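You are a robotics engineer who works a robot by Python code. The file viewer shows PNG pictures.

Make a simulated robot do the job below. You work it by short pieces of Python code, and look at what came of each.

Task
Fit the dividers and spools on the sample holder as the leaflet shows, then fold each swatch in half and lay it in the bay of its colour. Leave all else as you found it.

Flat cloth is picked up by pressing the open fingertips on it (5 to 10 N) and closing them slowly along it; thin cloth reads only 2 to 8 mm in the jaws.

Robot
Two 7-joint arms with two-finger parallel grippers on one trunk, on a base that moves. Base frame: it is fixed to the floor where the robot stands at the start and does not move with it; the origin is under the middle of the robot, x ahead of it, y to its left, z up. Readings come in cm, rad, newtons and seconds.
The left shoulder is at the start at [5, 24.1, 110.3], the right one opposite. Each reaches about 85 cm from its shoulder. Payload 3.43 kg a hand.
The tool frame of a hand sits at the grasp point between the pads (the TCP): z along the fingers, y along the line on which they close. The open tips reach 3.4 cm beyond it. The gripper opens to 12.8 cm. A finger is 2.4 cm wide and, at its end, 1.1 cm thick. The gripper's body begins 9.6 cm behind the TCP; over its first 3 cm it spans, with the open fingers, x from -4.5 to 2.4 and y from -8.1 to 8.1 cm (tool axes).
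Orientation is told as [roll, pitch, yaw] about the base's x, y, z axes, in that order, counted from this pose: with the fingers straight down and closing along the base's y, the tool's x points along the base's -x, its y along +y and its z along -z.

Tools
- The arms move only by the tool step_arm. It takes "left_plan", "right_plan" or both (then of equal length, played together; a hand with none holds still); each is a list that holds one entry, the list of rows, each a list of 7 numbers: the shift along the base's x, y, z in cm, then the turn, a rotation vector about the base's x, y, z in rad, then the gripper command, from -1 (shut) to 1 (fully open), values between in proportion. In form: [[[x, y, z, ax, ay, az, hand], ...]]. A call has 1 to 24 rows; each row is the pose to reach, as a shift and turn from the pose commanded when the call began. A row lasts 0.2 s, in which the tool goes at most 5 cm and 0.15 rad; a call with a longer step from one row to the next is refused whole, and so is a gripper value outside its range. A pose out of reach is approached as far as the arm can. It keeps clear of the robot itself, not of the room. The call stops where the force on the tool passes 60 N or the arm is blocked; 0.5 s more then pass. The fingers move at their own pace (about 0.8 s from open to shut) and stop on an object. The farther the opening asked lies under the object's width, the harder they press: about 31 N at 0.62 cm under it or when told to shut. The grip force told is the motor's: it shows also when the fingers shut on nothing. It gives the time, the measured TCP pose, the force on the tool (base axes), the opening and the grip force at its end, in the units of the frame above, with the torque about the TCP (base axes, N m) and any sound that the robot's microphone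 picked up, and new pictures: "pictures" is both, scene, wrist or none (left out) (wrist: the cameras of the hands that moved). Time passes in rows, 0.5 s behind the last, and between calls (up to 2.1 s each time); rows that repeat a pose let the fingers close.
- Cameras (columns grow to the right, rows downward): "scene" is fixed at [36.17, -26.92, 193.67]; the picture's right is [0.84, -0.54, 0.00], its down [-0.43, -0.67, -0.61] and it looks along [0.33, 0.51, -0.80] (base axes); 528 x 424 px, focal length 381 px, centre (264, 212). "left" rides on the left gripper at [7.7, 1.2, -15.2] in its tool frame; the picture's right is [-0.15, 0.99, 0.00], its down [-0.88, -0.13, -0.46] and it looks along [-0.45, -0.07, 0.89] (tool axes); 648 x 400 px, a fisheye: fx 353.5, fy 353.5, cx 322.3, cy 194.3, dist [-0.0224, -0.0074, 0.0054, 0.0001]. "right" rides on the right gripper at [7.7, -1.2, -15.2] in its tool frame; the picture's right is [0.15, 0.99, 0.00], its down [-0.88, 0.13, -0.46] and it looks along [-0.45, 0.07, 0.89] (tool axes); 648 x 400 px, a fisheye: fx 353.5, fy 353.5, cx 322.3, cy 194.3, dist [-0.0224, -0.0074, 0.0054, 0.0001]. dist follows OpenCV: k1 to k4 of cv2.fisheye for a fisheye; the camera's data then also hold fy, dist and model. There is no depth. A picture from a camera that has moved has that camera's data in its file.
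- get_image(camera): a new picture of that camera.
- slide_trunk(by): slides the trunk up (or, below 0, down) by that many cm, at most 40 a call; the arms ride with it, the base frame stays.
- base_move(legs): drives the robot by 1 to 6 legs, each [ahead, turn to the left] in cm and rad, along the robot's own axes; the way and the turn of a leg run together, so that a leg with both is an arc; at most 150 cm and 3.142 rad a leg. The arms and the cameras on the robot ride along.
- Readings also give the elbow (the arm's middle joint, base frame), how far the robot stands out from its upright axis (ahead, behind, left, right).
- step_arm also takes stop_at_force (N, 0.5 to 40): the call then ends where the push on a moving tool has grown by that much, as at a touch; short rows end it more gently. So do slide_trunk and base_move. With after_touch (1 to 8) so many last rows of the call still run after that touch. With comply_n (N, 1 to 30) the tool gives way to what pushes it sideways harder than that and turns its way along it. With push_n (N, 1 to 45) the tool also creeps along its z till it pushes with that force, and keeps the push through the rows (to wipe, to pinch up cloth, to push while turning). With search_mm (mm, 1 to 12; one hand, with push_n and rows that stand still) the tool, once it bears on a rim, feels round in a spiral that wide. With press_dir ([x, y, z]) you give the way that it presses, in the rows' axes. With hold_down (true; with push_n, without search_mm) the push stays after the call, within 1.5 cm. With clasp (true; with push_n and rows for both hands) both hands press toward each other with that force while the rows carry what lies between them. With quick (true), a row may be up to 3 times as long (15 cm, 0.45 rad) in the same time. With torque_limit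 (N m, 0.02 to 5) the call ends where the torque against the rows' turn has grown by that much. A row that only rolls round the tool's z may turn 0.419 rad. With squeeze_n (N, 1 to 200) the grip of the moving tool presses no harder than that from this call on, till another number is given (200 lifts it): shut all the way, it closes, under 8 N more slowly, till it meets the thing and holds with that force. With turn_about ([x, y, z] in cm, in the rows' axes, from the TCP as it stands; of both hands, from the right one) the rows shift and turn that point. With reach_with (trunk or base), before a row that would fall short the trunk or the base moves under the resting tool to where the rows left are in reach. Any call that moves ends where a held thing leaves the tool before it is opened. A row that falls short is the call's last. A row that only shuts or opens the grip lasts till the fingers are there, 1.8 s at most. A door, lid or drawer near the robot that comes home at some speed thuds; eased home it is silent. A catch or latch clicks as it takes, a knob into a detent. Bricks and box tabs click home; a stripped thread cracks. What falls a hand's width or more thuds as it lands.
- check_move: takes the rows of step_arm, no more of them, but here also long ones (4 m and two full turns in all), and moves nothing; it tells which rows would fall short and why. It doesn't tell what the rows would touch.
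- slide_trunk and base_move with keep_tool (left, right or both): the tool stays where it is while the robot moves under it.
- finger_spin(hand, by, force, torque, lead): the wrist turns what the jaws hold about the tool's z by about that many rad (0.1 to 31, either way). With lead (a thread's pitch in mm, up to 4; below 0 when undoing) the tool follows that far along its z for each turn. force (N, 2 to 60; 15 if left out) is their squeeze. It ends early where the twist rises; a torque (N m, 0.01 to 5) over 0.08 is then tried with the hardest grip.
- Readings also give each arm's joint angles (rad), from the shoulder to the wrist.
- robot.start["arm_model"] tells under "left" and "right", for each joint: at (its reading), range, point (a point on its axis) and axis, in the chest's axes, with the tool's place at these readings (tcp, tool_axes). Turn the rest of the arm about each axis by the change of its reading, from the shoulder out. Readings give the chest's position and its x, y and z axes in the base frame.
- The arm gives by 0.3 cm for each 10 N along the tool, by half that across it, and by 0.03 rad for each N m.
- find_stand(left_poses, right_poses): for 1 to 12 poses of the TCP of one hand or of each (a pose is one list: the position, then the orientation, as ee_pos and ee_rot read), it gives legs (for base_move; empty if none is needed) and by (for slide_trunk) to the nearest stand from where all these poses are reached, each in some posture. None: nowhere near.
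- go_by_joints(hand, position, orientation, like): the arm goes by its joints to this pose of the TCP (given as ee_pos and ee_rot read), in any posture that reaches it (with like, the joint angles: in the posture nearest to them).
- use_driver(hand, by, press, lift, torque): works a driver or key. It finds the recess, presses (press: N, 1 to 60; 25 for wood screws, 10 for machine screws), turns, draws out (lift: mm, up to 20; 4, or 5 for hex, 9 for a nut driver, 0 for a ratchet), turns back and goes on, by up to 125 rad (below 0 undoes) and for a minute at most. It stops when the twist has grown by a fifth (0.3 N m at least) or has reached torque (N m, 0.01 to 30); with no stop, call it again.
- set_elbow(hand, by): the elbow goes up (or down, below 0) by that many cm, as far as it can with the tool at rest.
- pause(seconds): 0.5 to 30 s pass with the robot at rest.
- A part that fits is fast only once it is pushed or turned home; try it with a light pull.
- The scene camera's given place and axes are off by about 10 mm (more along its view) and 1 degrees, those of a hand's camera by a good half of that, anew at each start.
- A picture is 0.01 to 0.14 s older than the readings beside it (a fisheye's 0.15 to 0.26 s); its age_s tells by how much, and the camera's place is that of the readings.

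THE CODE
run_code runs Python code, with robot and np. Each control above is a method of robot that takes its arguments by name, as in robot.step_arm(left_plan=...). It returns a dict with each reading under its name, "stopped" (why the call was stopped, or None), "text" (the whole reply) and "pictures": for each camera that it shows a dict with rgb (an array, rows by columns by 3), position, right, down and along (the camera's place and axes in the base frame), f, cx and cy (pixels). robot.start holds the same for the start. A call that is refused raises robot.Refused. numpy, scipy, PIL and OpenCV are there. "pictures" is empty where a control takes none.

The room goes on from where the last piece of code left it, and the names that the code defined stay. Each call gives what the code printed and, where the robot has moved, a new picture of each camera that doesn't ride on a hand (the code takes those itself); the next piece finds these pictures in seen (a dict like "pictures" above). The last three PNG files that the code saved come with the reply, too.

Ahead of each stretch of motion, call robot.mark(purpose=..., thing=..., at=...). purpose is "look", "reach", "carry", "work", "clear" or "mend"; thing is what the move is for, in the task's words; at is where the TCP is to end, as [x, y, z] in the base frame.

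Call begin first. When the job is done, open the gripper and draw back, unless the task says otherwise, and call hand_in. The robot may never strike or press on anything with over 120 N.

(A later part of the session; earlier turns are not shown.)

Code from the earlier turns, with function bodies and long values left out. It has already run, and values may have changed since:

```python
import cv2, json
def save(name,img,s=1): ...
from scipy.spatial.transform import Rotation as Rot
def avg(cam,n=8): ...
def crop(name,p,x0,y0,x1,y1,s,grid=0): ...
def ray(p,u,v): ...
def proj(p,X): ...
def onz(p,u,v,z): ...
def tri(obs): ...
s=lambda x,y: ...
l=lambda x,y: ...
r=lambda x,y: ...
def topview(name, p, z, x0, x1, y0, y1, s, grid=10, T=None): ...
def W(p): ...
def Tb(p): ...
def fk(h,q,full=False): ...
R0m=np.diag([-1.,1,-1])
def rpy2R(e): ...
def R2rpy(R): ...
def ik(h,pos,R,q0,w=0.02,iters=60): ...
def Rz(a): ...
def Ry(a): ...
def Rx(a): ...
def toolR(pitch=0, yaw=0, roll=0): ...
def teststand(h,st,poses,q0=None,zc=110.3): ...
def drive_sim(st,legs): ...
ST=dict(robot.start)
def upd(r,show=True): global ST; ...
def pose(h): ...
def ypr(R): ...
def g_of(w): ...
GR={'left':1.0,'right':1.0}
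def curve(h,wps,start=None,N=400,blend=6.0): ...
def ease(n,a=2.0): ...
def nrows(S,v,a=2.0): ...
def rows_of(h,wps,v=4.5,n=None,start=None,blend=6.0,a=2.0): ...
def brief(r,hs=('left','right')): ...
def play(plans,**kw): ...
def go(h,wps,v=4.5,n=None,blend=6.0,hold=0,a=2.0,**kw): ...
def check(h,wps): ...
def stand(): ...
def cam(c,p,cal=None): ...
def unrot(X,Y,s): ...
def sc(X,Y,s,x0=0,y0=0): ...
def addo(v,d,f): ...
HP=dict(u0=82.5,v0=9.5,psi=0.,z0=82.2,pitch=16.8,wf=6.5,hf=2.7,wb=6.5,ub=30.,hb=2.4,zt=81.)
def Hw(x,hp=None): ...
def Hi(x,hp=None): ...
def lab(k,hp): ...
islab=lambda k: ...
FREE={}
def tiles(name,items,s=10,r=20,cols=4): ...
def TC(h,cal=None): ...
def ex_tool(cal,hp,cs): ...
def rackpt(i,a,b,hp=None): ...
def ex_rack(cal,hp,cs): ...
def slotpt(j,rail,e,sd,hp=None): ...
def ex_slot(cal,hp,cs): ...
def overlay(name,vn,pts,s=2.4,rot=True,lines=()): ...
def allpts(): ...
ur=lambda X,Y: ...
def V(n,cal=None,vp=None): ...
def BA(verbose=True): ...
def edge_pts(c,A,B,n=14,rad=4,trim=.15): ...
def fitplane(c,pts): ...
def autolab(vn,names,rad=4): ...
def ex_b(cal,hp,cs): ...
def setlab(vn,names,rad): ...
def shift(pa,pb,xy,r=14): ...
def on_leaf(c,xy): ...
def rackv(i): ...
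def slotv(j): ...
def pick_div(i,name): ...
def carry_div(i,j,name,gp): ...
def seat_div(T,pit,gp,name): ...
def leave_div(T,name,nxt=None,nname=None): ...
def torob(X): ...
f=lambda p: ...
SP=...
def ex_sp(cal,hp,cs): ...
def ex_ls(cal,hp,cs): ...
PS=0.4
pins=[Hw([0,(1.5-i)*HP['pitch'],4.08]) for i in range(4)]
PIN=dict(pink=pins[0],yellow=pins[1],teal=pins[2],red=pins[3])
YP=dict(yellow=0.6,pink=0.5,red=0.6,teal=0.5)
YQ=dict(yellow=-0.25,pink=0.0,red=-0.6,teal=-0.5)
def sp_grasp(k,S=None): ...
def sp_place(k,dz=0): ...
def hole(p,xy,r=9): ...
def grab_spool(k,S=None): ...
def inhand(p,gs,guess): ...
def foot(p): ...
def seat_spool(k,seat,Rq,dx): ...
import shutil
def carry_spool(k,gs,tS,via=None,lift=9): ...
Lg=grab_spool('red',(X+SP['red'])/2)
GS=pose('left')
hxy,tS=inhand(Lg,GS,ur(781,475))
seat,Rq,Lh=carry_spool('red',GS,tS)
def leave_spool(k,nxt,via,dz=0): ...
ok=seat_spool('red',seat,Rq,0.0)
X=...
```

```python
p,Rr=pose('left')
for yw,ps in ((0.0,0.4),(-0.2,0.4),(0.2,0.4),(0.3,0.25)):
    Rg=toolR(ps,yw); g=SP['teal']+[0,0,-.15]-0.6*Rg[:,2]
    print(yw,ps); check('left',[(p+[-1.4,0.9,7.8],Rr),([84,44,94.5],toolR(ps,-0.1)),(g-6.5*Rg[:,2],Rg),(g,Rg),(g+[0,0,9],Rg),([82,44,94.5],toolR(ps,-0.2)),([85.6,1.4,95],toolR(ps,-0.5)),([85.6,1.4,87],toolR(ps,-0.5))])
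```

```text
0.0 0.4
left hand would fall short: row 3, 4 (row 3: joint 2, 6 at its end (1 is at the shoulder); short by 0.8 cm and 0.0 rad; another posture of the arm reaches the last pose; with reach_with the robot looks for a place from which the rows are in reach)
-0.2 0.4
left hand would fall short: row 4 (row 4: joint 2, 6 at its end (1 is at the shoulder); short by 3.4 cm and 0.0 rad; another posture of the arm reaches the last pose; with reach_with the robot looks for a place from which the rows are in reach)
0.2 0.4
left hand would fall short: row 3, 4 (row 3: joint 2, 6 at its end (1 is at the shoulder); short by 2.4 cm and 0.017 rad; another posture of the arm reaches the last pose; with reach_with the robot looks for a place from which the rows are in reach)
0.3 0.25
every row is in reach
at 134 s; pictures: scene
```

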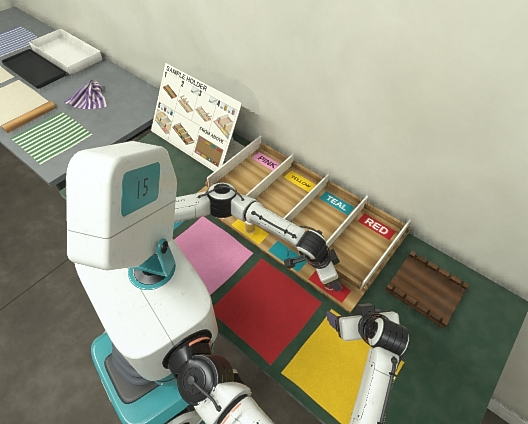

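```python
PS=0.22;YP['teal']=0.3
p,Rr=pose('left'); g,Rg=sp_grasp('teal')
robot.mark(purpose='reach',thing='teal spool',at=[float(v) for v in W(g)])
wps=[(p-8.5*Rr[:,2]*[0.5,0.5,1],Rr,None),([83,44,94.5],toolR(0.28,-0.05),None),(g-6.5*Rg[:,2],Rg,None)]
rw=rows_of('left',wps,v=4.8,blend=[3,15]); rw+=[rw[-1]]*(len(rw)<24)
txt=robot.check_move(left_plan=[rw])['text']; print(txt,len(rw))
if 'every row' in txt:
    play({'left':rw}); p=avg('left',2); c=cam('left',p)
    xy=hole(p,proj(c,SP['teal']),10); X=onz(c,*xy,HP['sz']); print('spool',X,SP['teal']); overlay('b.png',c,[SP['teal']])
    if np.linalg.norm(X-SP['teal'])<0.4:
        Lg=grab_spool('teal',(X+SP['teal'])/2); GS=pose('left'); hxy,tS=inhand(Lg,GS,proj(cam('left',Lg),SP['teal']))
        assert 3<ST['left_gripper_width']<3.7
        shutil.copy('a.png','c.png')
        seat,Rq,Lh=carry_spool('teal',GS,tS,[([81,44,95],toolR(PS,-0.1),None)])
        if Lh is not None: print(hole(Lh,hxy,11))
```

```text
every row is in reach 23
left t=138.7 pos [62.34 68.   92.12] ypr [0.299, 0.216, -0.0] F [ 1.91 -0.59  0.1 ] T [0.19 0.48 0.09] w 5.37 gf 0.1 
   q [ 1.47  2.54 -1.38  2.07  1.69 -1.43  0.08] elbow [ 28.78  57.97 112.7 ] chest z 109.78
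  > left joints allow a turn about the tool's z of: [2.967, -2.793]
  > stops so far: 1
spool [63.72 68.54 85.37] [63.84 68.43 85.37]
left t=141.3 pos [63.69 68.41 85.83] ypr [0.299, 0.222, 0.004] F [ 1.86 -1.1  -0.6 ] T [0.25 0.35 0.17] w 3.32 gf 18.3 
   q [ 1.51  2.49 -1.59  2.06  1.56 -1.28  0.1 ] elbow [ 29.81  58.91 111.1 ] chest z 109.61
  > left joints allow a turn about the tool's z of: [2.967, -2.793]
  > stops so far: 1
hole px [321.51 203.33] top in tool [-0.14 -0.08  0.5 ] axis in tool [-0.22  0.   -0.98]
19
every row is in reach
left t=145.6 pos [85.53  1.56 91.91] ypr [-0.497, 0.227, -0.0] F [ 0.85  1.73 -1.2 ] T [-0.25  0.14  0.  ] w 3.32 gf 17.8 
   q [ 1.54  0.29 -1.37  1.64  1.35 -1.66  1.05] elbow [ 78.88  33.52 109.1 ] chest z 109.78
  > left joints allow a turn about the tool's z of: [4.014, -2.094]
  > stops so far: 1
[321.75 202.63]
at 146 s; pictures: scene, b.png, c.png, a.png
```

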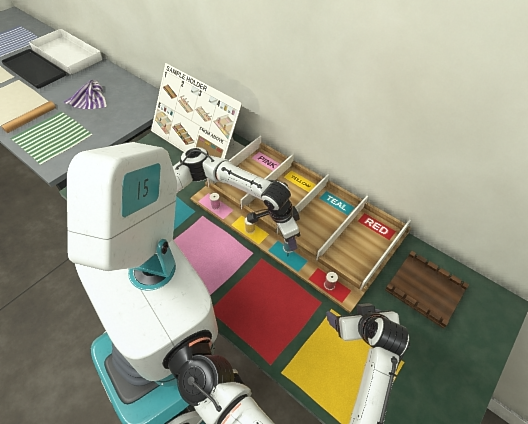

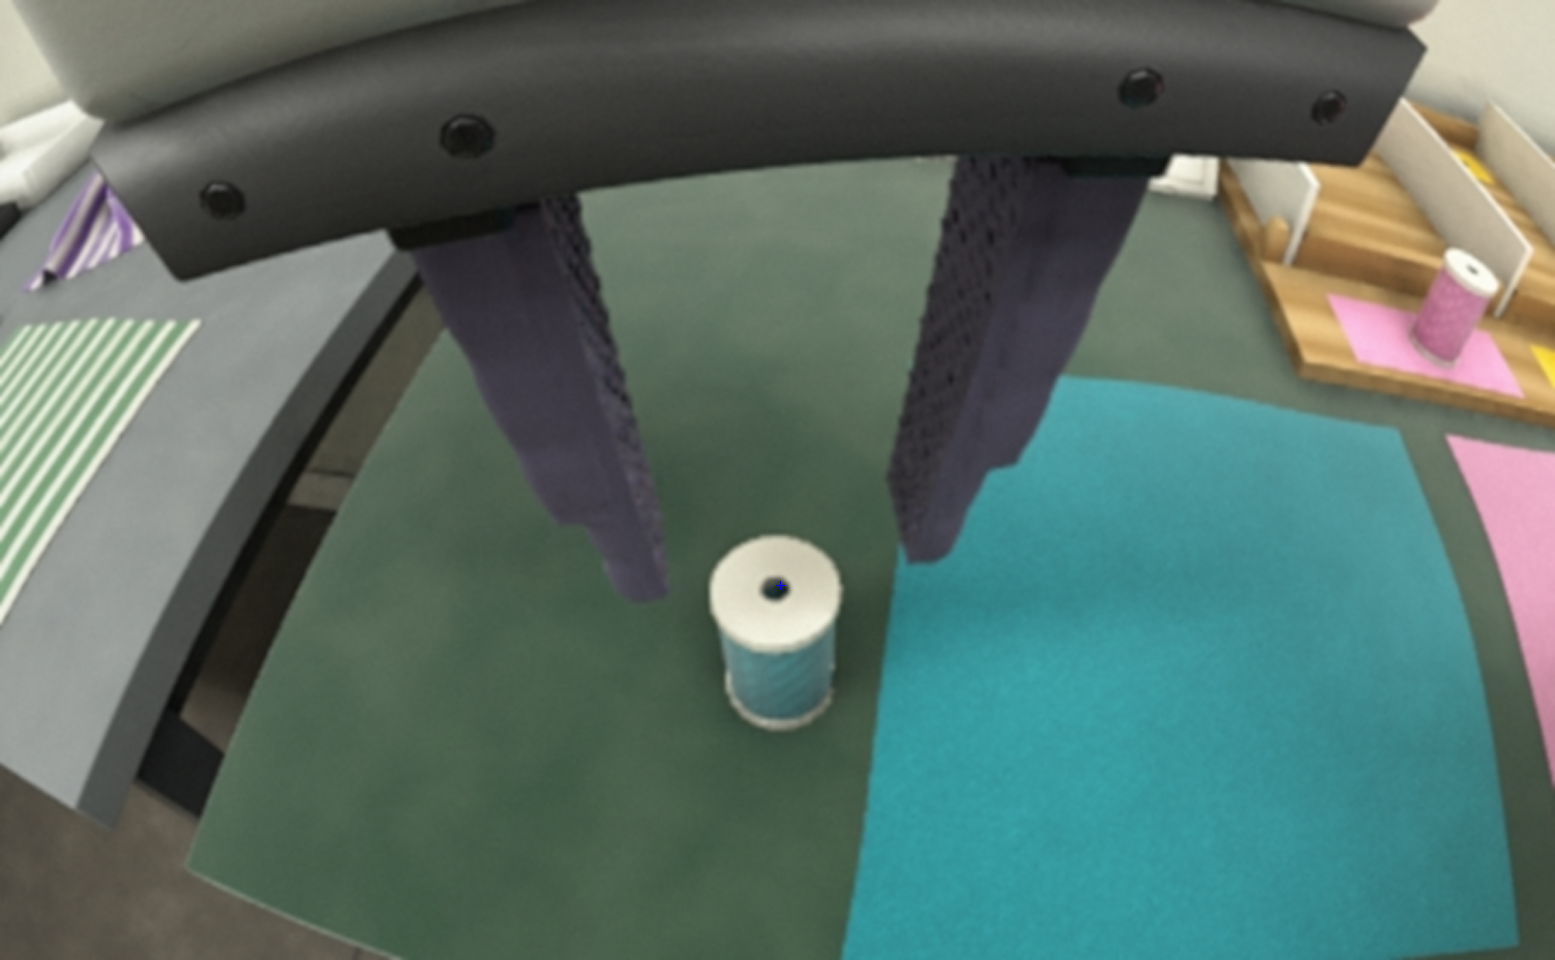

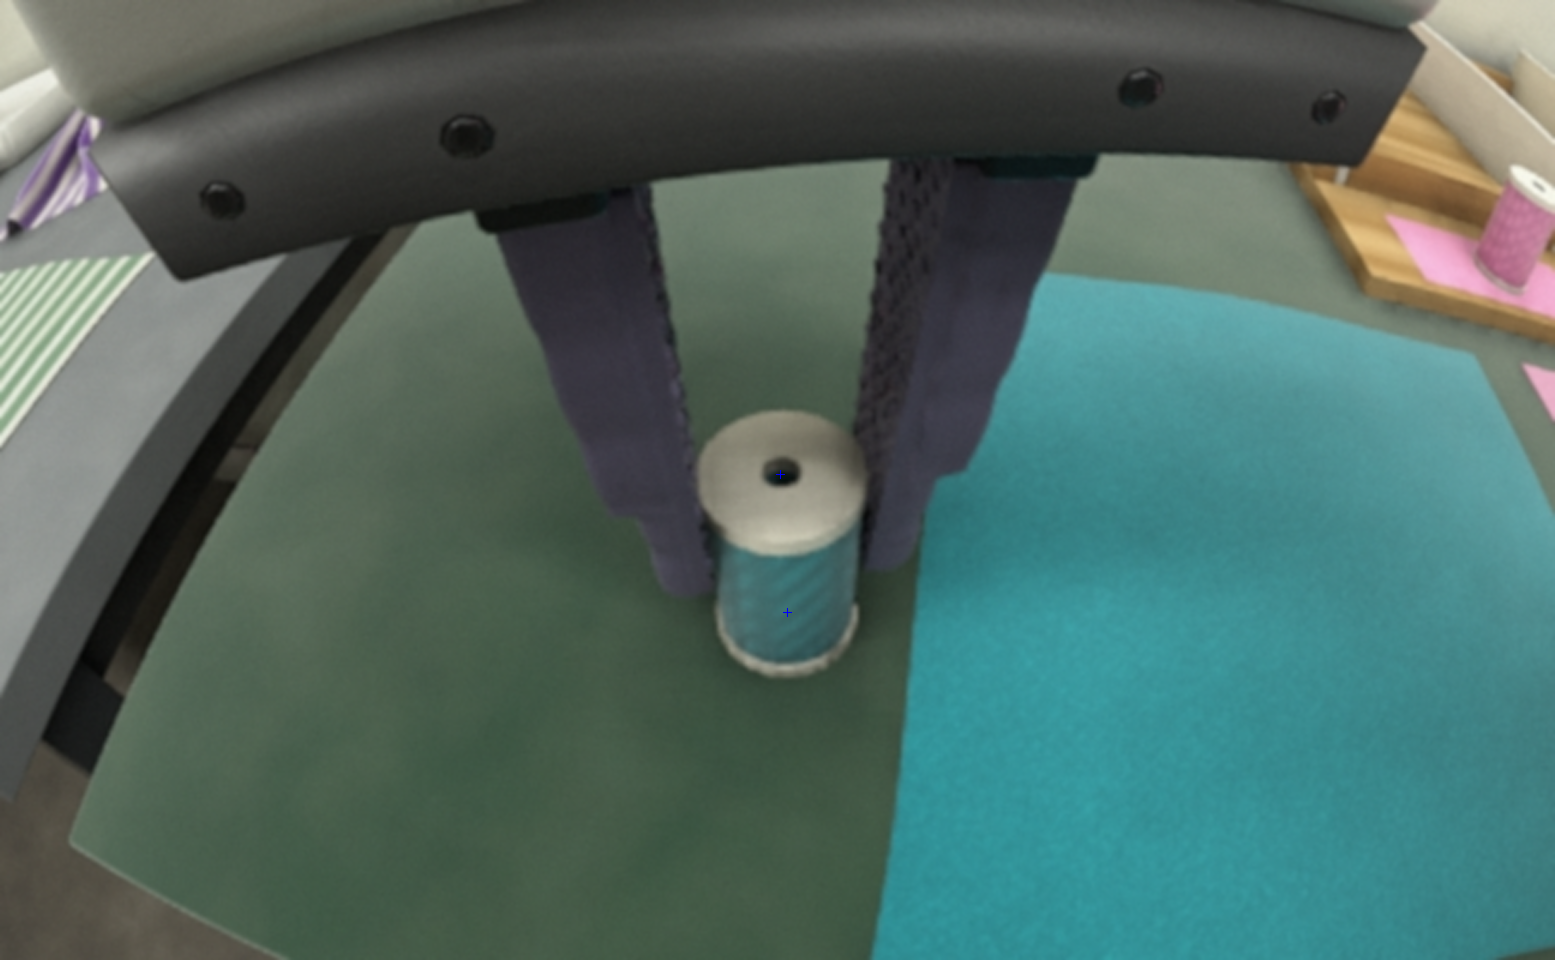

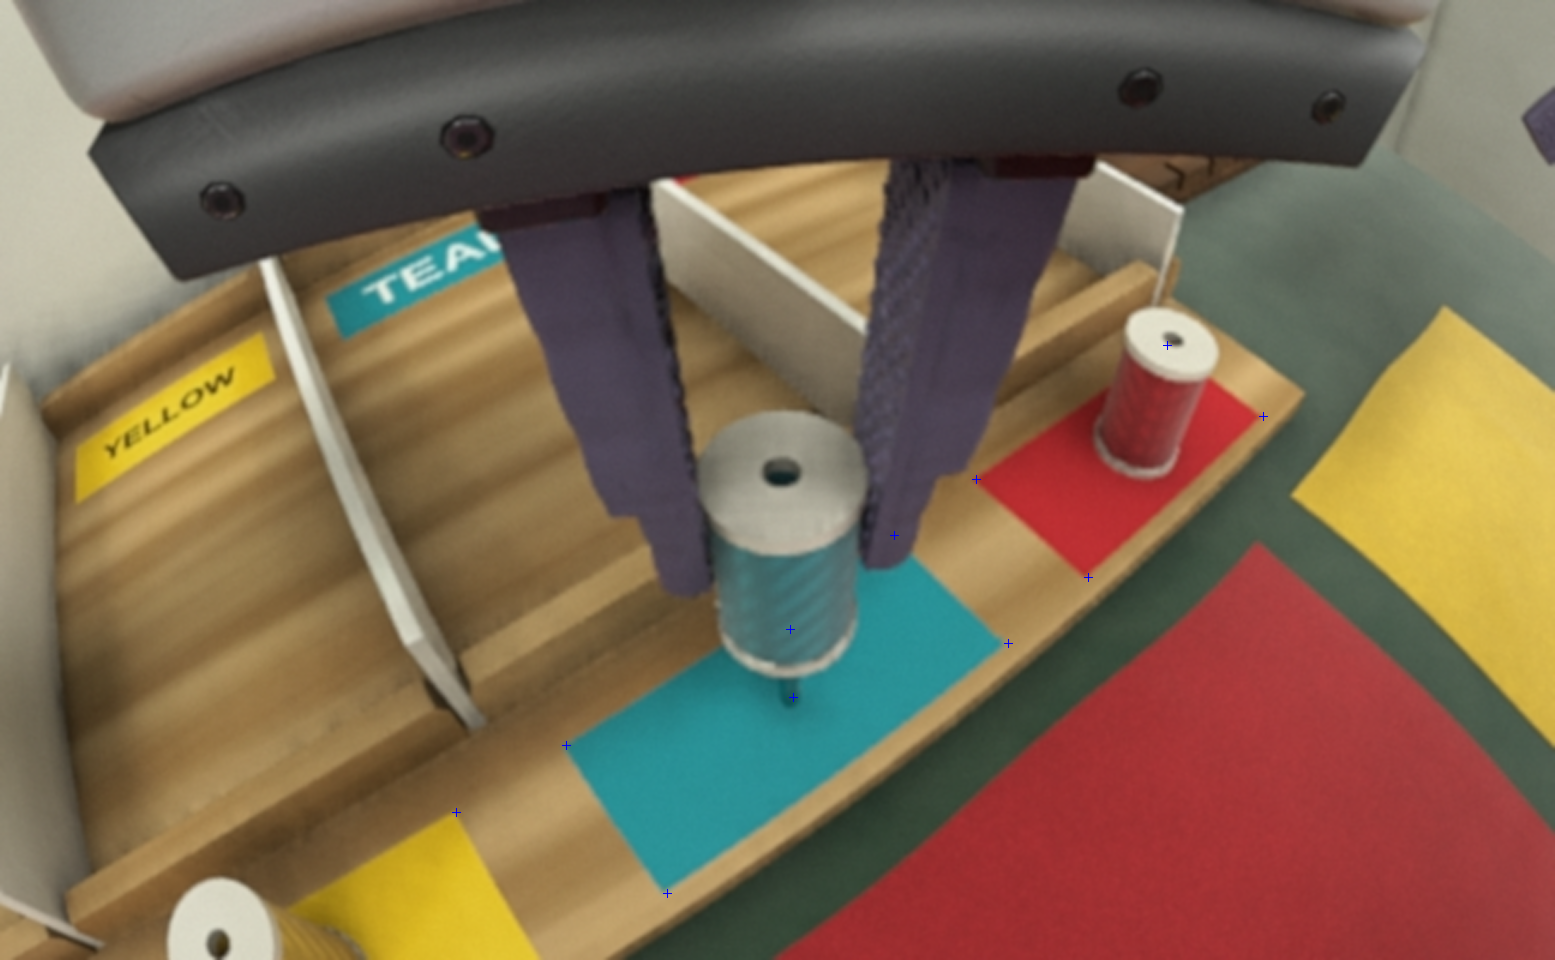

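```python
ok=seat_spool('teal',seat,Rq,0.0)
if ok: leave_spool('teal',None,[])
def classify(im):
    hsv=cv2.cvtColor(np.clip(im,0,255).astype(np.uint8),cv2.COLOR_RGB2HSV).astype(int);H,S_,Vv_=hsv[...,0],hsv[...,1],hsv[...,2]
    return dict(teal=(abs(H-92)<9)&(S_>90)&(Vv_>80),pink=(abs(H-163)<11)&(S_>40)&(S_<140)&(Vv_>130),red=((H>173)|(H<5))&(S_>130),yellow=(abs(H-25)<4)&(S_>165)&(Vv_>140))
raw=topview(None,V('S0'),80.1,50,81,-50,70,10,grid=0)
SW={}
for k,m in classify(raw).items():
    n,lb,stt,_=cv2.connectedComponentsWithStats(m.astype(np.uint8)); i=1+stt[1:,4].argmax(); mm=lb==i
    rows=np.where(mm.any(1))[0];cols=np.where(mm.any(0))[0]
    ex=[]
    for f_ in (0.12,0.5,0.88):
        c_=int(cols[0]+f_*(cols[-1]-cols[0])); r_=np.where(mm[:,c_])[0]; ex.append((81-r_[-1]/10,81-r_[0]/10))
    ey=[]
    for f_ in (0.12,0.5,0.88):
        r_=int(rows[0]+f_*(rows[-1]-rows[0])); c_=np.where(mm[r_])[0]; ey.append((70-c_[-1]/10,70-c_[0]/10))
    print(k,'u',np.array(ex).round(1).tolist(),'v',np.array(ey).round(1).tolist())
print(FREE)
```

```text
STOPPED: stopped in row 12 (left hand): the force on the tool changed by as much as was asked; the commanded pose now lies on the row's line, as far along as the tool got
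left t=148.5 pos [85.5   1.53 87.02] ypr [-0.496, 0.218, 0.002] F [-1.4   0.54  0.8 ] T [ 0.04 -0.15  0.13] w 3.32 gf 17.6 
   q [ 1.45  0.3  -1.42  1.64  1.27 -1.59  1.05] elbow [ 78.72  33.67 106.5 ] chest z 109.78
  > left joints allow a turn about the tool's z of: [4.014, -2.094]
  > stops so far: 1
  > stopped in row 12 (left hand): the force on the tool changed by as much as was asked; the commanded pose now lies on the row's line, as far along as the tool got
seat 87.02 87.02967670723292
left t=149.1 pos [85.49  1.53 87.01] ypr [-0.496, 0.218, 0.002] F [-1.56  0.38  0.3 ] T [ 0.07 -0.21  0.14] w 5.43 gf 0.1 
   q [ 1.45  0.3  -1.42  1.64  1.27 -1.59  1.05] elbow [ 78.72  33.67 106.5 ] chest z 109.78
  > left_mean force: [-1.53, 0.14, 0.43]
  > right_mean force: [-0.48, -0.37, 0.67]
  > left joints allow a turn about the tool's z of: [4.014, -2.094]
  > stops so far: 1
teal u [[54.6, 79.7], [54.6, 80.0], [54.4, 79.5]] v [[39.9, 65.0], [39.7, 65.2], [40.2, 65.4]]
pink u [[54.8, 79.6], [54.8, 79.9], [54.4, 79.4]] v [[11.5, 36.4], [11.4, 36.7], [11.9, 36.8]]
red u [[54.8, 79.5], [54.8, 79.8], [54.5, 79.3]] v [[-16.8, 7.8], [-17.0, 8.1], [-16.5, 8.2]]
yellow u [[55.1, 79.2], [55.1, 79.6], [56.6, 79.1]] v [[-45.1, -20.9], [-45.3, -20.8], [-43.8, -20.6]]
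{'pinkFR': array([79.43, 11.57]), 'redFL': array([79.63,  8.08]), 'pinkNL': array([54.51, 37.03]), 'tealNR': array([54.33, 40.49]), 'tealNL': array([54.63, 65.29]), 'pinkNR': array([54.32, 11.83]), 'redNL': array([54.73,  8.43]), 'redNR': array([ 54.31, -16.79]), 'yelNL': array([ 54.59, -20.13])}
at 149 s; pictures: scene, b.png
```

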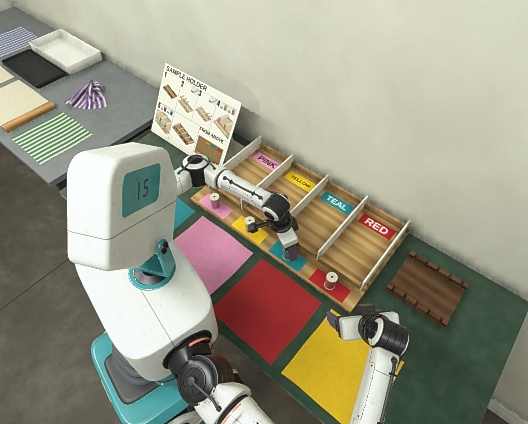

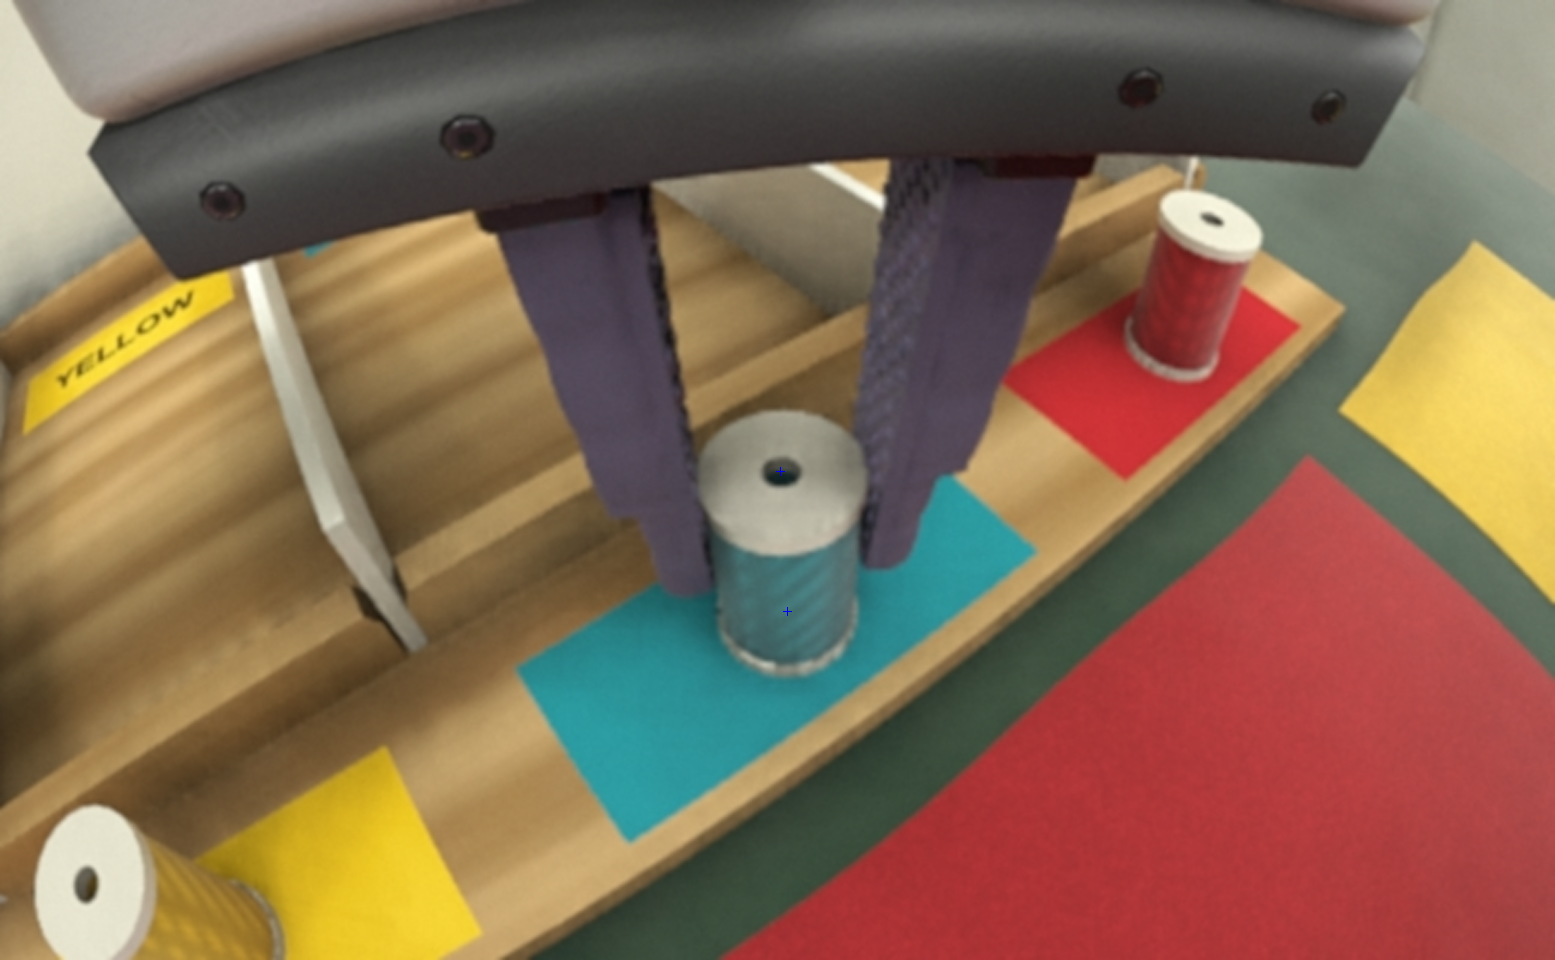

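```python
SWC=dict(teal=(67.15,52.6),pink=(67.15,24.1),red=(67.15,-4.4),yellow=(67.15,-32.9))
BAY={k:float(PIN[k][1]) for k in PIN}; UB=106.2
OTHER={'left':'right','right':'left'}
ZP=2.4
def pair(F,C,al,s=9.0,phF=0,phN=0,roF=0,roN=0,dzF=0):
    """C: middle between the pinch points, al: heading from near hand to far hand; roll>0 leans the wrist to the near hand's side"""
    sg=1 if F=='right' else -1; d=np.array([np.cos(al),np.sin(al),0]); C=np.array(C,float)
    RF=Rz(al)@Rx(-sg*roF)@Ry(-phF)@Rz(np.pi)@R0m; RN=Rz(al)@Rx(-sg*roN)@Ry(-phN)@R0m
    return {F:(C+s*d+[0,0,dzF]-ZP*RF[:,2],RF),OTHER[F]:(C-s*d-ZP*RN[:,2],RN)}
def virt(ps,S):
    c=stand(); A=Rz(c[2]-S[2])
    return {h:(A@(p-[S[0],S[1],0])+[c[0],c[1],0],A@R) for h,(p,R) in ps.items()}
def rows2(seq,g=None):
    out={}
    for h in seq[0]:
        p0,R0_=pose(h); out[h]=[]
        for i,ps in enumerate(seq):
            p,R=ps[h]; gi=GR[h] if g is None else (g[i] if np.ndim(g) else g)
            out[h].append([*map(float,W(p-p0)),*map(float,W(Rot.from_matrix(R@R0_.T).as_rotvec())),float(gi)])
    return out
def check2(seq,g=-1):
    rw=rows2(seq,g)
    try: t=robot.check_move(**{h+'_plan':[r] for h,r in rw.items()})['text']
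    except robot.Refused as e: t='REFUSED '+str(e)
    return t.replace('(1 is at the shoulder)','').replace('; with reach_with the robot looks for a place from which the rows are in reach','')
def plan_seq(k,F,Sp,Sq,phF=0.55,phN=0.6,ro0=0.4,ro1=0.25,roF=0.0,zc=101.5):
    sg=1 if F=='right' else -1; a0=-sg*np.pi/2; cu,cv=SWC[k]; vb=BAY[k]
    seq=[virt(pair(F,(cu,cv,z),a0),Sp) for z in (90,81.2,91,zc)]
    cur=stand()
    A=Rz(Sq[2]-Sp[2]); C0=A@(np.array([cu,cv,zc])-[Sp[0],Sp[1],0])+[Sq[0],Sq[1],0]; a1=a0+Sq[2]-Sp[2]
    C1=np.array([UB,vb-sg*6.5,zc-1])
    for t in (0.2,0.4,0.6,0.8,1.0):
        seq.append(virt(pair(F,C0+(C1-C0)*t,a1*(1-t),9,phF*t,phN*t,roF*t,ro0*t),Sq))
    seq.append(virt(pair(F,(UB,vb-sg*7,93),0,9,phF,phN,roF,ro0),Sq))
    seq.append(virt(pair(F,(UB,vb-sg*2,88),0,9,phF,phN,roF,(ro0+ro1)/2),Sq))
    seq.append(virt(pair(F,(UB,vb+sg*3.2,83.8),0,9,phF,phN,roF,ro1),Sq))
    seq.append(virt(pair(F,(UB-3,vb+sg*3.2,92),0,10,phF,phN,roF,ro1),Sq))
    return seq
up_={'left':(pose('left')[0]+[0,0,9],pose('left')[1]),'right':pose('right')}
c=stand()
for k,F,Sp,Sq in [('red','right',(37,-6,0),(37,-6,0.1)),('red','right',(37,-6,0.15),(37,-6,0.15)),('red','right',(37,0,0.05),(37,0,0.05)),('red','right',c,(37.4,11.4,0)),('pink','left',(37,26,-0.15),(37,26,-0.15)),('pink','left',c,(37.4,11.4,-0.05))]:
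    print(k,F,np.round(Sp,2),Sq,'\n   ',check2([up_]+plan_seq(k,F,Sp,Sq)))
```

```text
red right [37 -6  0] (37, -6, 0.1) 
    every row is in reach
red right [37.   -6.    0.15] (37, -6, 0.15) 
    every row is in reach
red right [37.    0.    0.05] (37, 0, 0.05) 
    left hand would fall short: row 10, 11 (row 10: the arm would meet the robot's body; short by 1.5 cm and 0.052 rad; another posture of the arm reaches the last pose)
red right [37.39 11.4  -0.24] (37.4, 11.4, 0) 
    left hand would fall short: row 9, 10, 11, 12, 13, 14 (row 9: the arm would meet the robot's body; short by 1.6 cm and 0.052 rad; no clear posture reaches the last pose from here; it does with the tool turned by [-0.209, -0.052, -0.14] rad about the base axes)
right hand would fall short: row 10, 11, 13, 14 (row 10: joint 7 at its end ; short by 1.2 cm and 0.035 rad; another posture of the arm reaches the last pose)
pink left [37.   26.   -0.15] (37, 26, -0.15) 
    every row is in reach
pink left [37.39 11.4  -0.24] (37.4, 11.4, -0.05) 
    left hand would fall short: row 2, 3, 4, 5, 13 (row 2: joint 4 at its end ; short by 4.2 cm and 0.122 rad; another posture of the arm reaches the last pose)
right hand would fall short: row 9, 10, 11, 12, 13 (row 9: the arm would meet the robot's body; short by 1.7 cm and 0.087 rad; no clear posture reaches the last pose from here)
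at 149 s; pictures: scene
```

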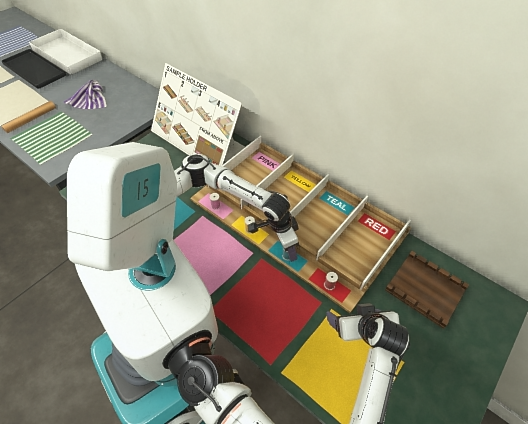

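```python
def short(t): return 'ok' if 'every row' in t else ' | '.join(x[:110] for x in t.split('\n'))
for k,F,Sp,Sq in [('red','right',(36.5,-6,0.12),(36.5,-6,0.12)),('red','right',(36,-4,0.15),(36,-4,0.15)),('red','right',(36,-8,0.1),(36,-8,0.1)),('red','right',(36.5,-5,0.05),(36.5,-5,0.05)),
                  ('yellow','right',(29,-3,-0.55),(37,26,0.0)),('yellow','right',(29,-3,-0.55),(37,26,0.12)),('yellow','left',(29,-3,-0.55),(37,10,-0.12)),('pink','left',(37,26,0),(37,26,0)),('teal','right',(29,23,0.55),(37,11,0.12))]:
    print(k,F,np.round(Sp,2),Sq,short(check2([up_]+plan_seq(k,F,Sp,Sq))))
FOOT=np.array([(11.5,14),(11.5,-14),(2,18),(2,-18),(-5,22),(-5,-22),(-28,16),(-28,-16)])
def plan_drive(st,tgt,nl=3,umin=8,tries=25,lim=51.3):
    from scipy.optimize import minimize
    st=np.array(st,float);tgt=np.array(tgt,float)
    def samples(p):
        o=[];s=st
        for a,t in p.reshape(-1,2):
            o+=[drive_sim(s,[(a*f,t*f)]) for f in (.2,.4,.6,.8,1)]; s=o[-1]
        return np.array(o)
    def ext(s): return s[:,0]+(FOOT[:,0]*np.cos(s[:,2:3])-FOOT[:,1]*np.sin(s[:,2:3])).max(1)
    lim=max(lim,ext(st[None])[0]+.05,ext(tgt[None])[0]+.05)
    cost=lambda p:np.sqrt((p[::2]/18)**2+(p[1::2]/.5)**2+1e-4).sum()
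    best=None;rng=np.random.default_rng(0)
    for _ in range(tries):
        p0=np.ravel([[rng.uniform(-25,25),rng.uniform(-1,1)] for _ in range(nl)])
        r=minimize(cost,p0,method='SLSQP',constraints=[dict(type='eq',fun=lambda p:(samples(p)[-1]-tgt)*[1,1,30]),dict(type='ineq',fun=lambda p:np.r_[lim-ext(samples(p)),samples(p)[:,0]-umin])],options=dict(maxiter=150))
        if r.success and (best is None or r.fun<best.fun): best=r
    if best is None: return None
    legs=[[float(a),float(t)] for a,t in best.x.reshape(-1,2) if abs(a)>.3 or abs(t)>.01]
    print('cost %.1f'%best.fun,np.round(legs,2).tolist(),samples(best.x)[4::5].round(2).tolist())
    return legs
SA=(36.5,-6,0.12)
legs=plan_drive(stand(),SA,3); legs4=plan_drive(stand(),SA,4)
```

```text
red right [36.5  -6.    0.12] (36.5, -6, 0.12) ok
red right [36.   -4.    0.15] (36, -4, 0.15) left hand would fall short: row 10, 11, 12 (row 10: the arm would meet the robot's body; short by 2.1 cm and 0
red right [36.  -8.   0.1] (36, -8, 0.1) right hand would fall short: row 13 (row 13: joint 4 at its end ; short by 0.4 cm and 0.0 rad; another posture
red right [36.5  -5.    0.05] (36.5, -5, 0.05) ok
yellow right [29.   -3.   -0.55] (37, 26, 0.0) right hand would fall short: row 10, 13, 14 (row 10: the arm is stretched; short by 2.2 cm and 0.122 rad; anot
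yellow right [29.   -3.   -0.55] (37, 26, 0.12) ok
yellow left [29.   -3.   -0.55] (37, 10, -0.12) ok
pink left [37 26  0] (37, 26, 0) left hand would fall short: row 10, 13 (row 10: the arm is stretched; short by 0.6 cm and 0.017 rad; another p
teal right [29.   23.    0.55] (37, 11, 0.12) ok
cost 6.5 [[-24.83, -0.66], [33.01, -0.3], [4.15, 1.32]] [[16.83, 24.51, -0.9], [33.19, -4.01, -1.2], [36.5, -6.0, 0.12]]
cost 6.0 [[-20.38, -0.25], [5.39, -0.58], [22.4, 0.04], [3.62, 1.14]] [[18.38, 18.6, -0.49], [22.17, 14.87, -1.07], [33.42, -4.5, -1.02], [36.5, -6.0, 0.12]]
at 149 s; pictures: scene
```

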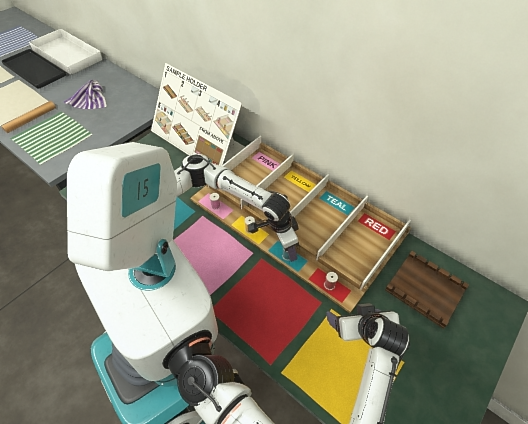

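```python
FOOT=np.array([(11.5,14),(11.5,-14),(8,22),(8,-22),(-5,23),(-5,-23),(-28,16),(-28,-16)])
SA=(36.5,-6,0.1)
legs=plan_drive(stand(),SA,4)
def go2(wl,wr,v=4.5,blend=5,hold=0,dry=False,**kw):
    n=max(len(rows_of('left',wl,v,blend=blend)),len(rows_of('right',wr,v,blend=blend)))
    pl={'left':rows_of('left',wl,n=n,blend=blend),'right':rows_of('right',wr,n=n,blend=blend)}
    for h in pl: pl[h]+=[pl[h][-1]]*hold
    t=robot.check_move(left_plan=[pl['left']],right_plan=[pl['right']])['text']; print(n,short(t))
    if dry or 'every row' not in t: return None
    return play(pl,**kw)
rd=virt(pair('right',(*SWC['red'],91),-np.pi/2),SA); print(rd)
p,Rr=pose('left'); OPEN=g_of(5.0)
robot.mark(purpose='reach',thing='red swatch',at=[float(v) for v in W([*SWC['red'],84])])
r_=go2([(p+[-1,0.5,8.5],Rr,None),(*rd['left'],OPEN)],[(*rd['right'],OPEN)],blend=3)
```

```text
cost 6.1 [[-23.06, -0.11], [1.2, -0.62], [23.38, -0.05], [8.84, 1.12]] [[15.33, 18.06, -0.35], [16.26, 17.33, -0.97], [28.98, -2.28, -1.02], [36.5, -6.0, 0.1]]
{'right': (array([63.87, -5.72, 93.4 ]), array([[-0.33, -0.94,  0.  ],
       [-0.94,  0.33,  0.  ],
       [ 0.  ,  0.  , -1.  ]])), 'left': (array([69.82, 11.27, 93.4 ]), array([[ 0.33,  0.94,  0.  ],
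       [ 0.94, -0.33,  0.  ],
       [ 0.  ,  0.  , -1.  ]]))}
14 ok
left t=152.4 pos [69.82 11.32 93.39] ypr [-1.914, -0.002, -0.003] F [ 2.41  1.35 -1.3 ] T [-0.14  0.32  0.14] w 5.13 gf 0.0 
   q [ 1.62  0.48 -1.35  2.16  1.75 -1.75  0.01] elbow [ 78.35  39.54 111.2 ] chest z 109.52
right t=152.4 pos [63.85 -5.71 93.44] ypr [1.235, 0.002, 0.0] F [ 0.07 -0.44  0.1 ] T [-0.02 -0.18 -0.01] w 4.91 gf 0.0 
   q [ 2.08  0.6  -1.78  2.28  1.95 -1.37  0.12] elbow [ 55.65 -34.24 122.2 ] chest z 109.52
  > left joints allow a turn about the tool's z of: [2.967, -2.967]
  > right joints allow a turn about the tool's z of: [3.665, -3.142]
  > stops so far: 1
at 152 s; pictures: scene
```

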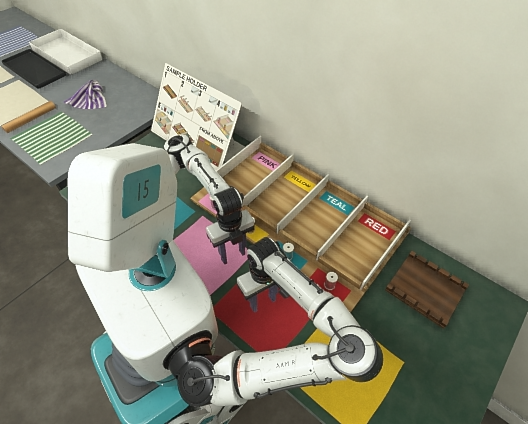

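```python
r_=upd(robot.base_move(legs=legs),False);brief(r_);print(stand())
c=stand()
print(short(check2(plan_seq('red','right',c,c))))
La=avg('left',2);Ra=avg('right',2)
def swpts(k):
    cu,cv=SWC[k]; return [np.array([cu+a*12.5,cv+b*12.5,80.15]) for a in(-1,0,1) for b in(-1,0,1)]
overlay('a.png',cam('left',La),swpts('red'),s=1.8);overlay('b.png',cam('right',Ra),swpts('red'),s=1.8)
```

```text
left t=160.1 pos [66.94  4.25 93.38] ypr [-1.579, -0.002, -0.003] F [ 2.39  0.62 -1.  ] T [-0.18  0.43  0.07] w 5.13 gf 0.1 
   q [ 1.61  0.49 -1.35  2.16  1.75 -1.75  0.01] elbow [ 65.75  33.72 111.2 ] chest z 109.52
right t=160.1 pos [ 66.85 -13.87  93.4 ] ypr [1.568, 0.002, 0.0] F [-0.39  0.43 -0.5 ] T [ 0.11 -0.19  0.05] w 4.91 gf 0.1 
   q [ 2.08  0.61 -1.78  2.28  1.95 -1.37  0.12] elbow [ 68.49 -43.46 122.1 ] chest z 109.52
  > stops so far: 1
(np.float64(36.236932377218544), np.float64(-6.348797672700748), 0.09800000000000003)
ok
at 160 s; pictures: scene, a.png, b.png
```

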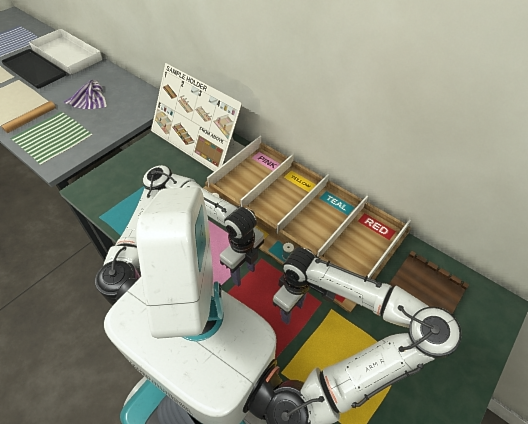

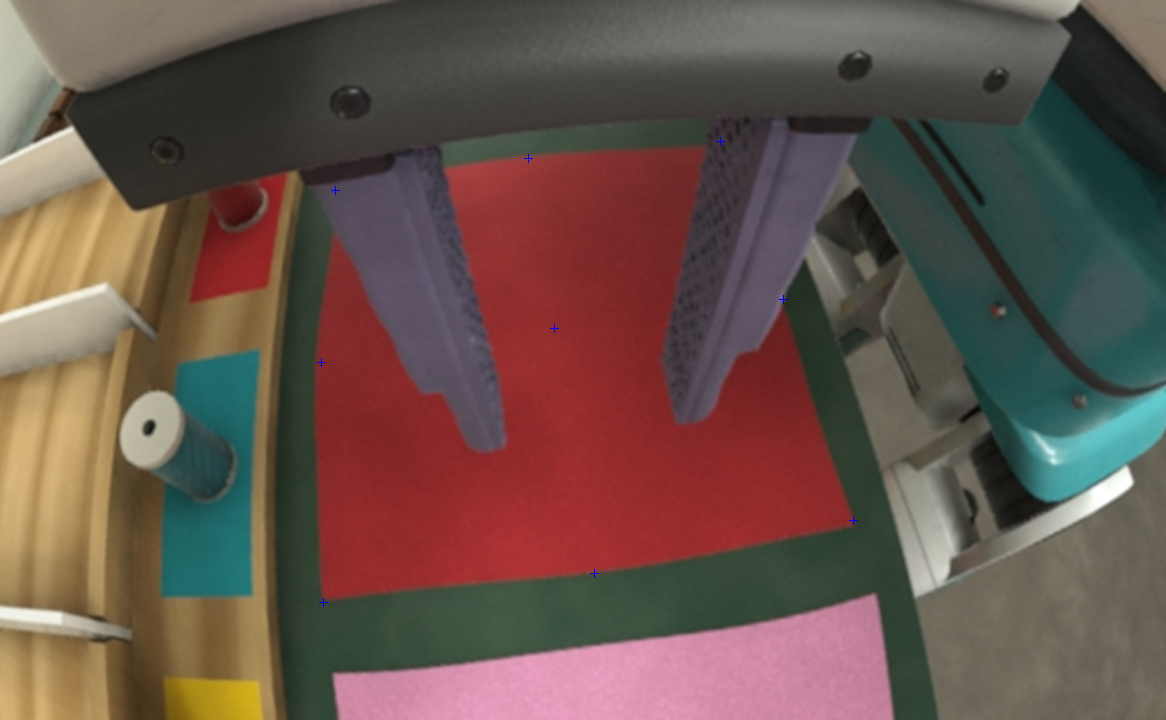

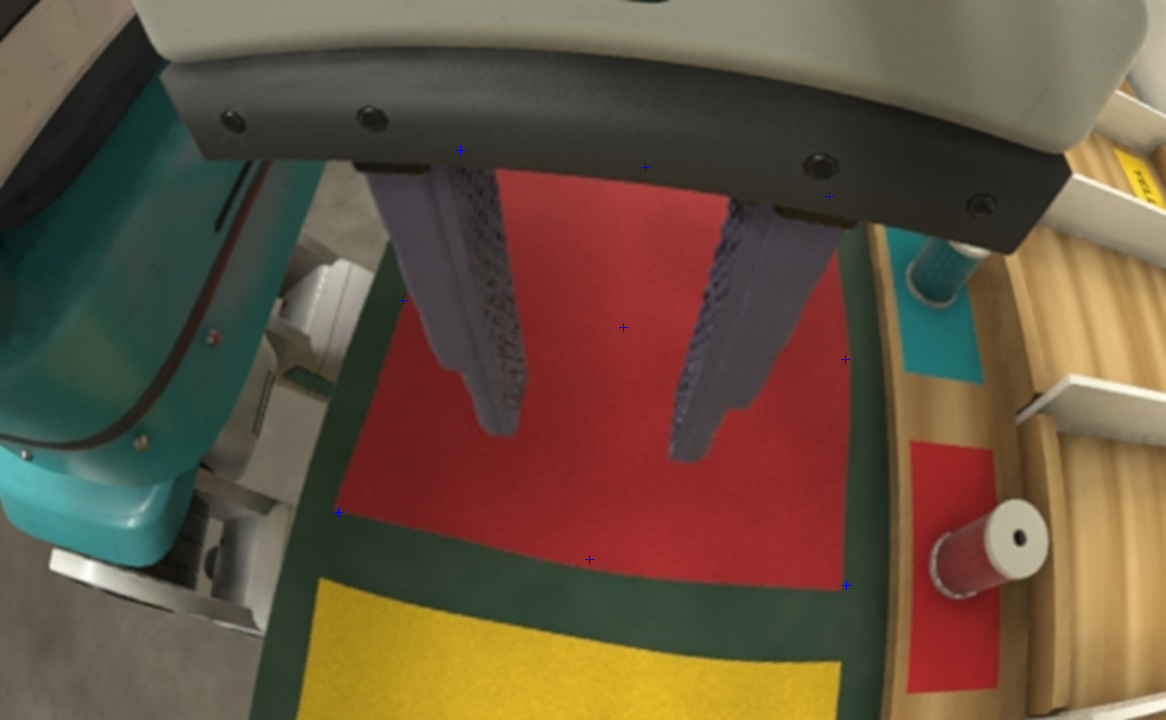

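```python
def press_on(k,F,s=9.0):
    sg=1 if F=='right' else -1
    ps=pair(F,(*SWC[k],81.75),-sg*np.pi/2,s)
    robot.mark(purpose='reach',thing=k+' swatch',at=[float(v) for v in W(ps[F][0]-[0,0,.6])])
    r=go2([(*ps['left'],OPEN)],[(*ps['right'],OPEN)],v=3.0,squeeze_n=200)
    robot.mark(purpose='work',thing='pinch up the '+k+' swatch on its middle line',at=[float(v) for v in W(ps[F][0]-[0,0,.6])])
    return play({h:[[0,0,0,0,0,0,OPEN]]*5 for h in('left','right')},push_n=7)
r_=press_on('red','right')
def both(s=1.8,pts=()):
    a=avg('left',1);b=avg('right',1); overlay('a.png',cam('left',a),pts,s=s);overlay('b.png',cam('right',b),pts,s=s); return a,b
_=both()
```

```text
5 ok
left t=161.6 pos [67.14  4.64 84.09] ypr [-1.57, 0.003, 0.0] F [-0.03  2.94 -1.4 ] T [-0.55  0.08  0.13] w 5.13 gf 0.0 
   q [ 1.44  0.53 -1.51  2.2   1.48 -1.63 -0.01] elbow [ 64.88  34.62 106.  ] chest z 109.53
right t=161.6 pos [ 67.13 -13.43  84.15] ypr [1.568, 0.002, 0.002] F [0.24 0.45 0.7 ] T [ 0.05 -0.01  0.15] w 4.91 gf 0.0 
   q [ 1.91  0.54 -1.97  2.29  1.65 -1.22  0.21] elbow [ 71.2  -41.48 117.9 ] chest z 109.53
  > left joints allow a turn about the tool's z of: [2.967, -2.967]
  > right joints allow a turn about the tool's z of: [2.793, -3.142]
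  > stops so far: 1
left t=163.1 pos [67.11  4.61 83.52] ypr [-1.572, -0.0, 0.002] F [-0.66  2.61  6.6 ] T [-0.21  0.13  0.2 ] w 4.95 gf 1.2 
   q [ 1.43  0.52 -1.52  2.19  1.46 -1.63 -0.01] elbow [ 64.98  34.59 105.6 ] chest z 109.53
right t=163.1 pos [ 67.12 -13.4   83.52] ypr [1.568, 0.002, 0.0] F [-0.22 -0.04  3.4 ] T [-0.23 -0.15 -0.09] w 4.91 gf 0.0 
   q [ 1.89  0.53 -1.98  2.29  1.63 -1.21  0.22] elbow [ 71.36 -41.31 117.5 ] chest z 109.53
  > left_mean force: [-1.2, 2.29, 3.95]
  > right_mean force: [-0.02, 0.43, 2.02]
  > left joints allow a turn about the tool's z of: [2.967, -2.967]
  > right joints allow a turn about the tool's z of: [2.793, -3.142]
  > stops so far: 1
at 163 s; pictures: scene, a.png, b.png
```

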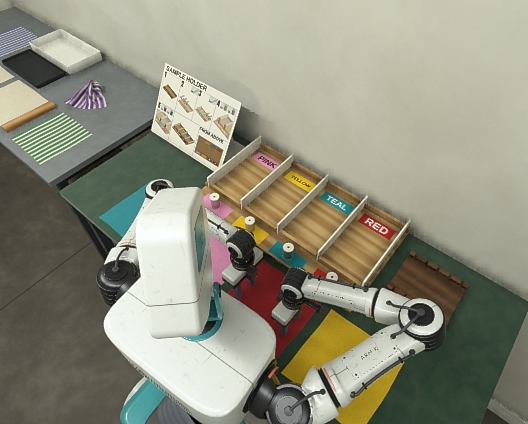

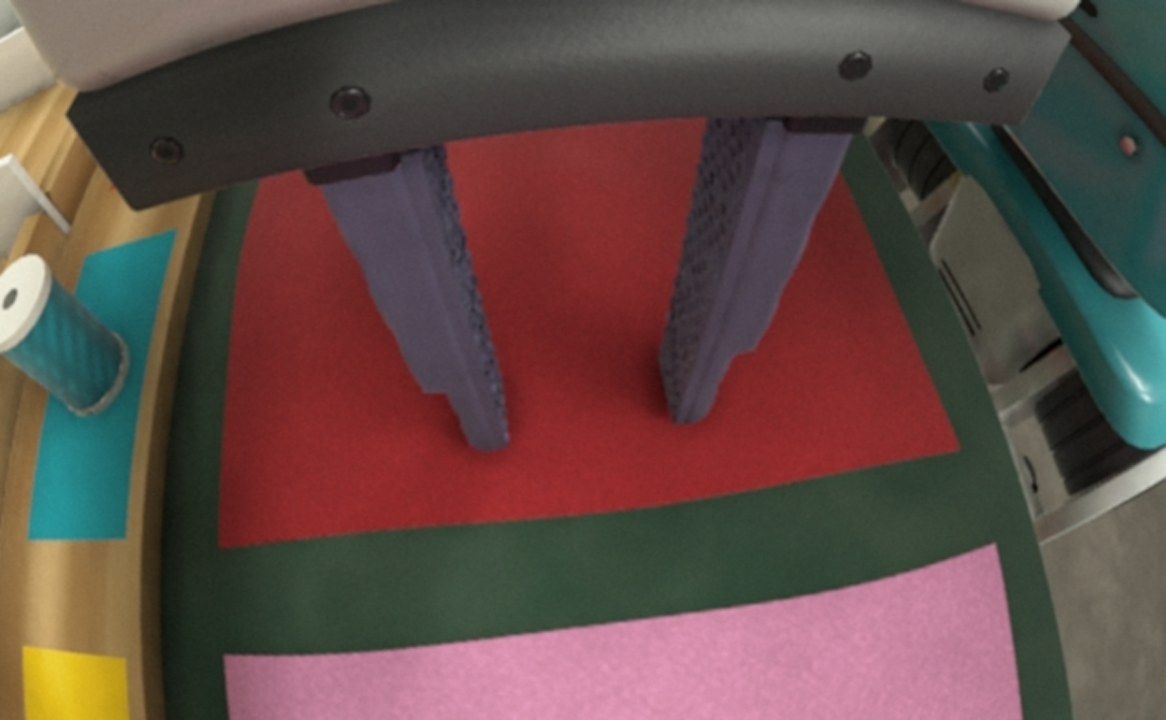

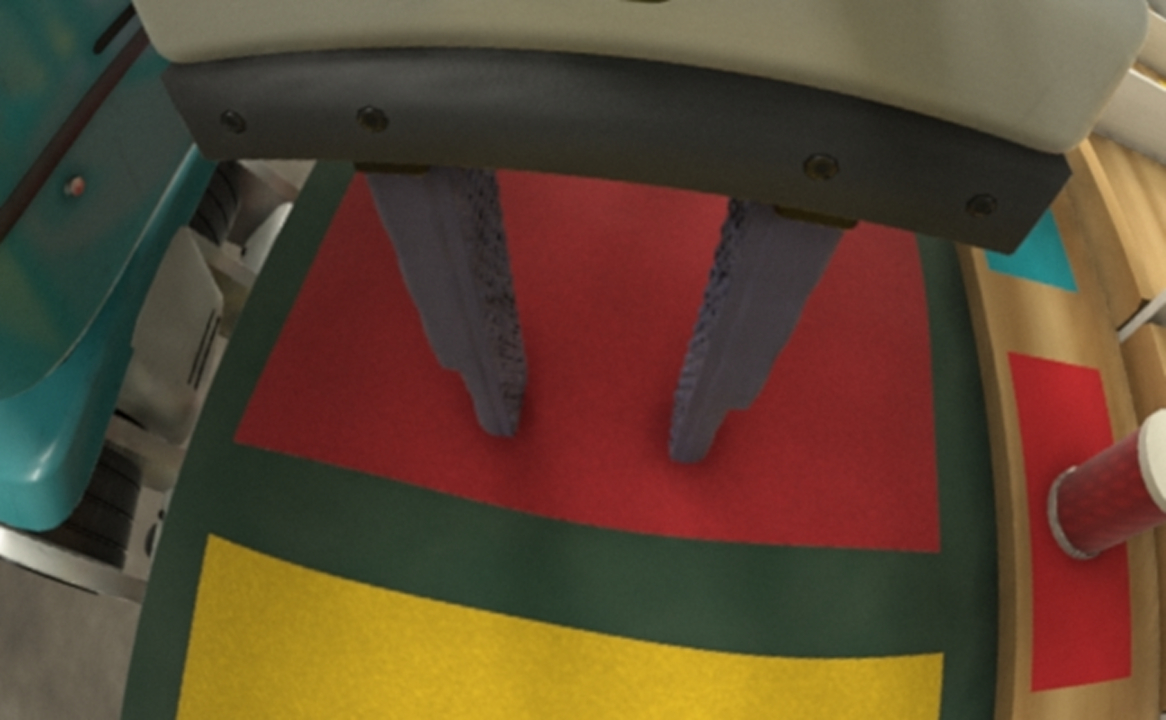

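```python
def pinch(pre=3,n=8,f=7.5):
    gs=[OPEN]*pre+list(np.linspace(OPEN,-1,n+1)[1:])+[-1.0]
    return play({h:[[0,0,0,0,0,0,float(g)] for g in gs] for h in('left','right')},push_n=f)
r_=pinch()
_=both()
```

```text
left t=168.1 pos [66.94  4.52 83.53] ypr [-1.57, 0.003, -0.007] F [-5.25  1.63  7.2 ] T [-0.25  0.06  0.06] w 0.18 gf 31.0 
   q [ 1.42  0.52 -1.52  2.19  1.46 -1.63 -0.01] elbow [ 64.95  34.5  105.6 ] chest z 109.52
right t=168.1 pos [ 67.12 -13.36  83.52] ypr [1.572, 0.003, -0.0] F [0.16 1.21 7.2 ] T [-0.12  0.07  0.01] w 0.2 gf 30.8 
   q [ 1.89  0.54 -1.97  2.29  1.63 -1.21  0.22] elbow [ 71.33 -41.41 117.4 ] chest z 109.52
  > left_mean force: [-2.97, 1.17, 7.56]
  > right_mean force: [-0.69, 0.26, 7.29]
  > left joints allow a turn about the tool's z of: [2.967, -2.967]
  > right joints allow a turn about the tool's z of: [2.793, -3.142]
  > stops so far: 1
at 168 s; pictures: scene, a.png, b.png
```

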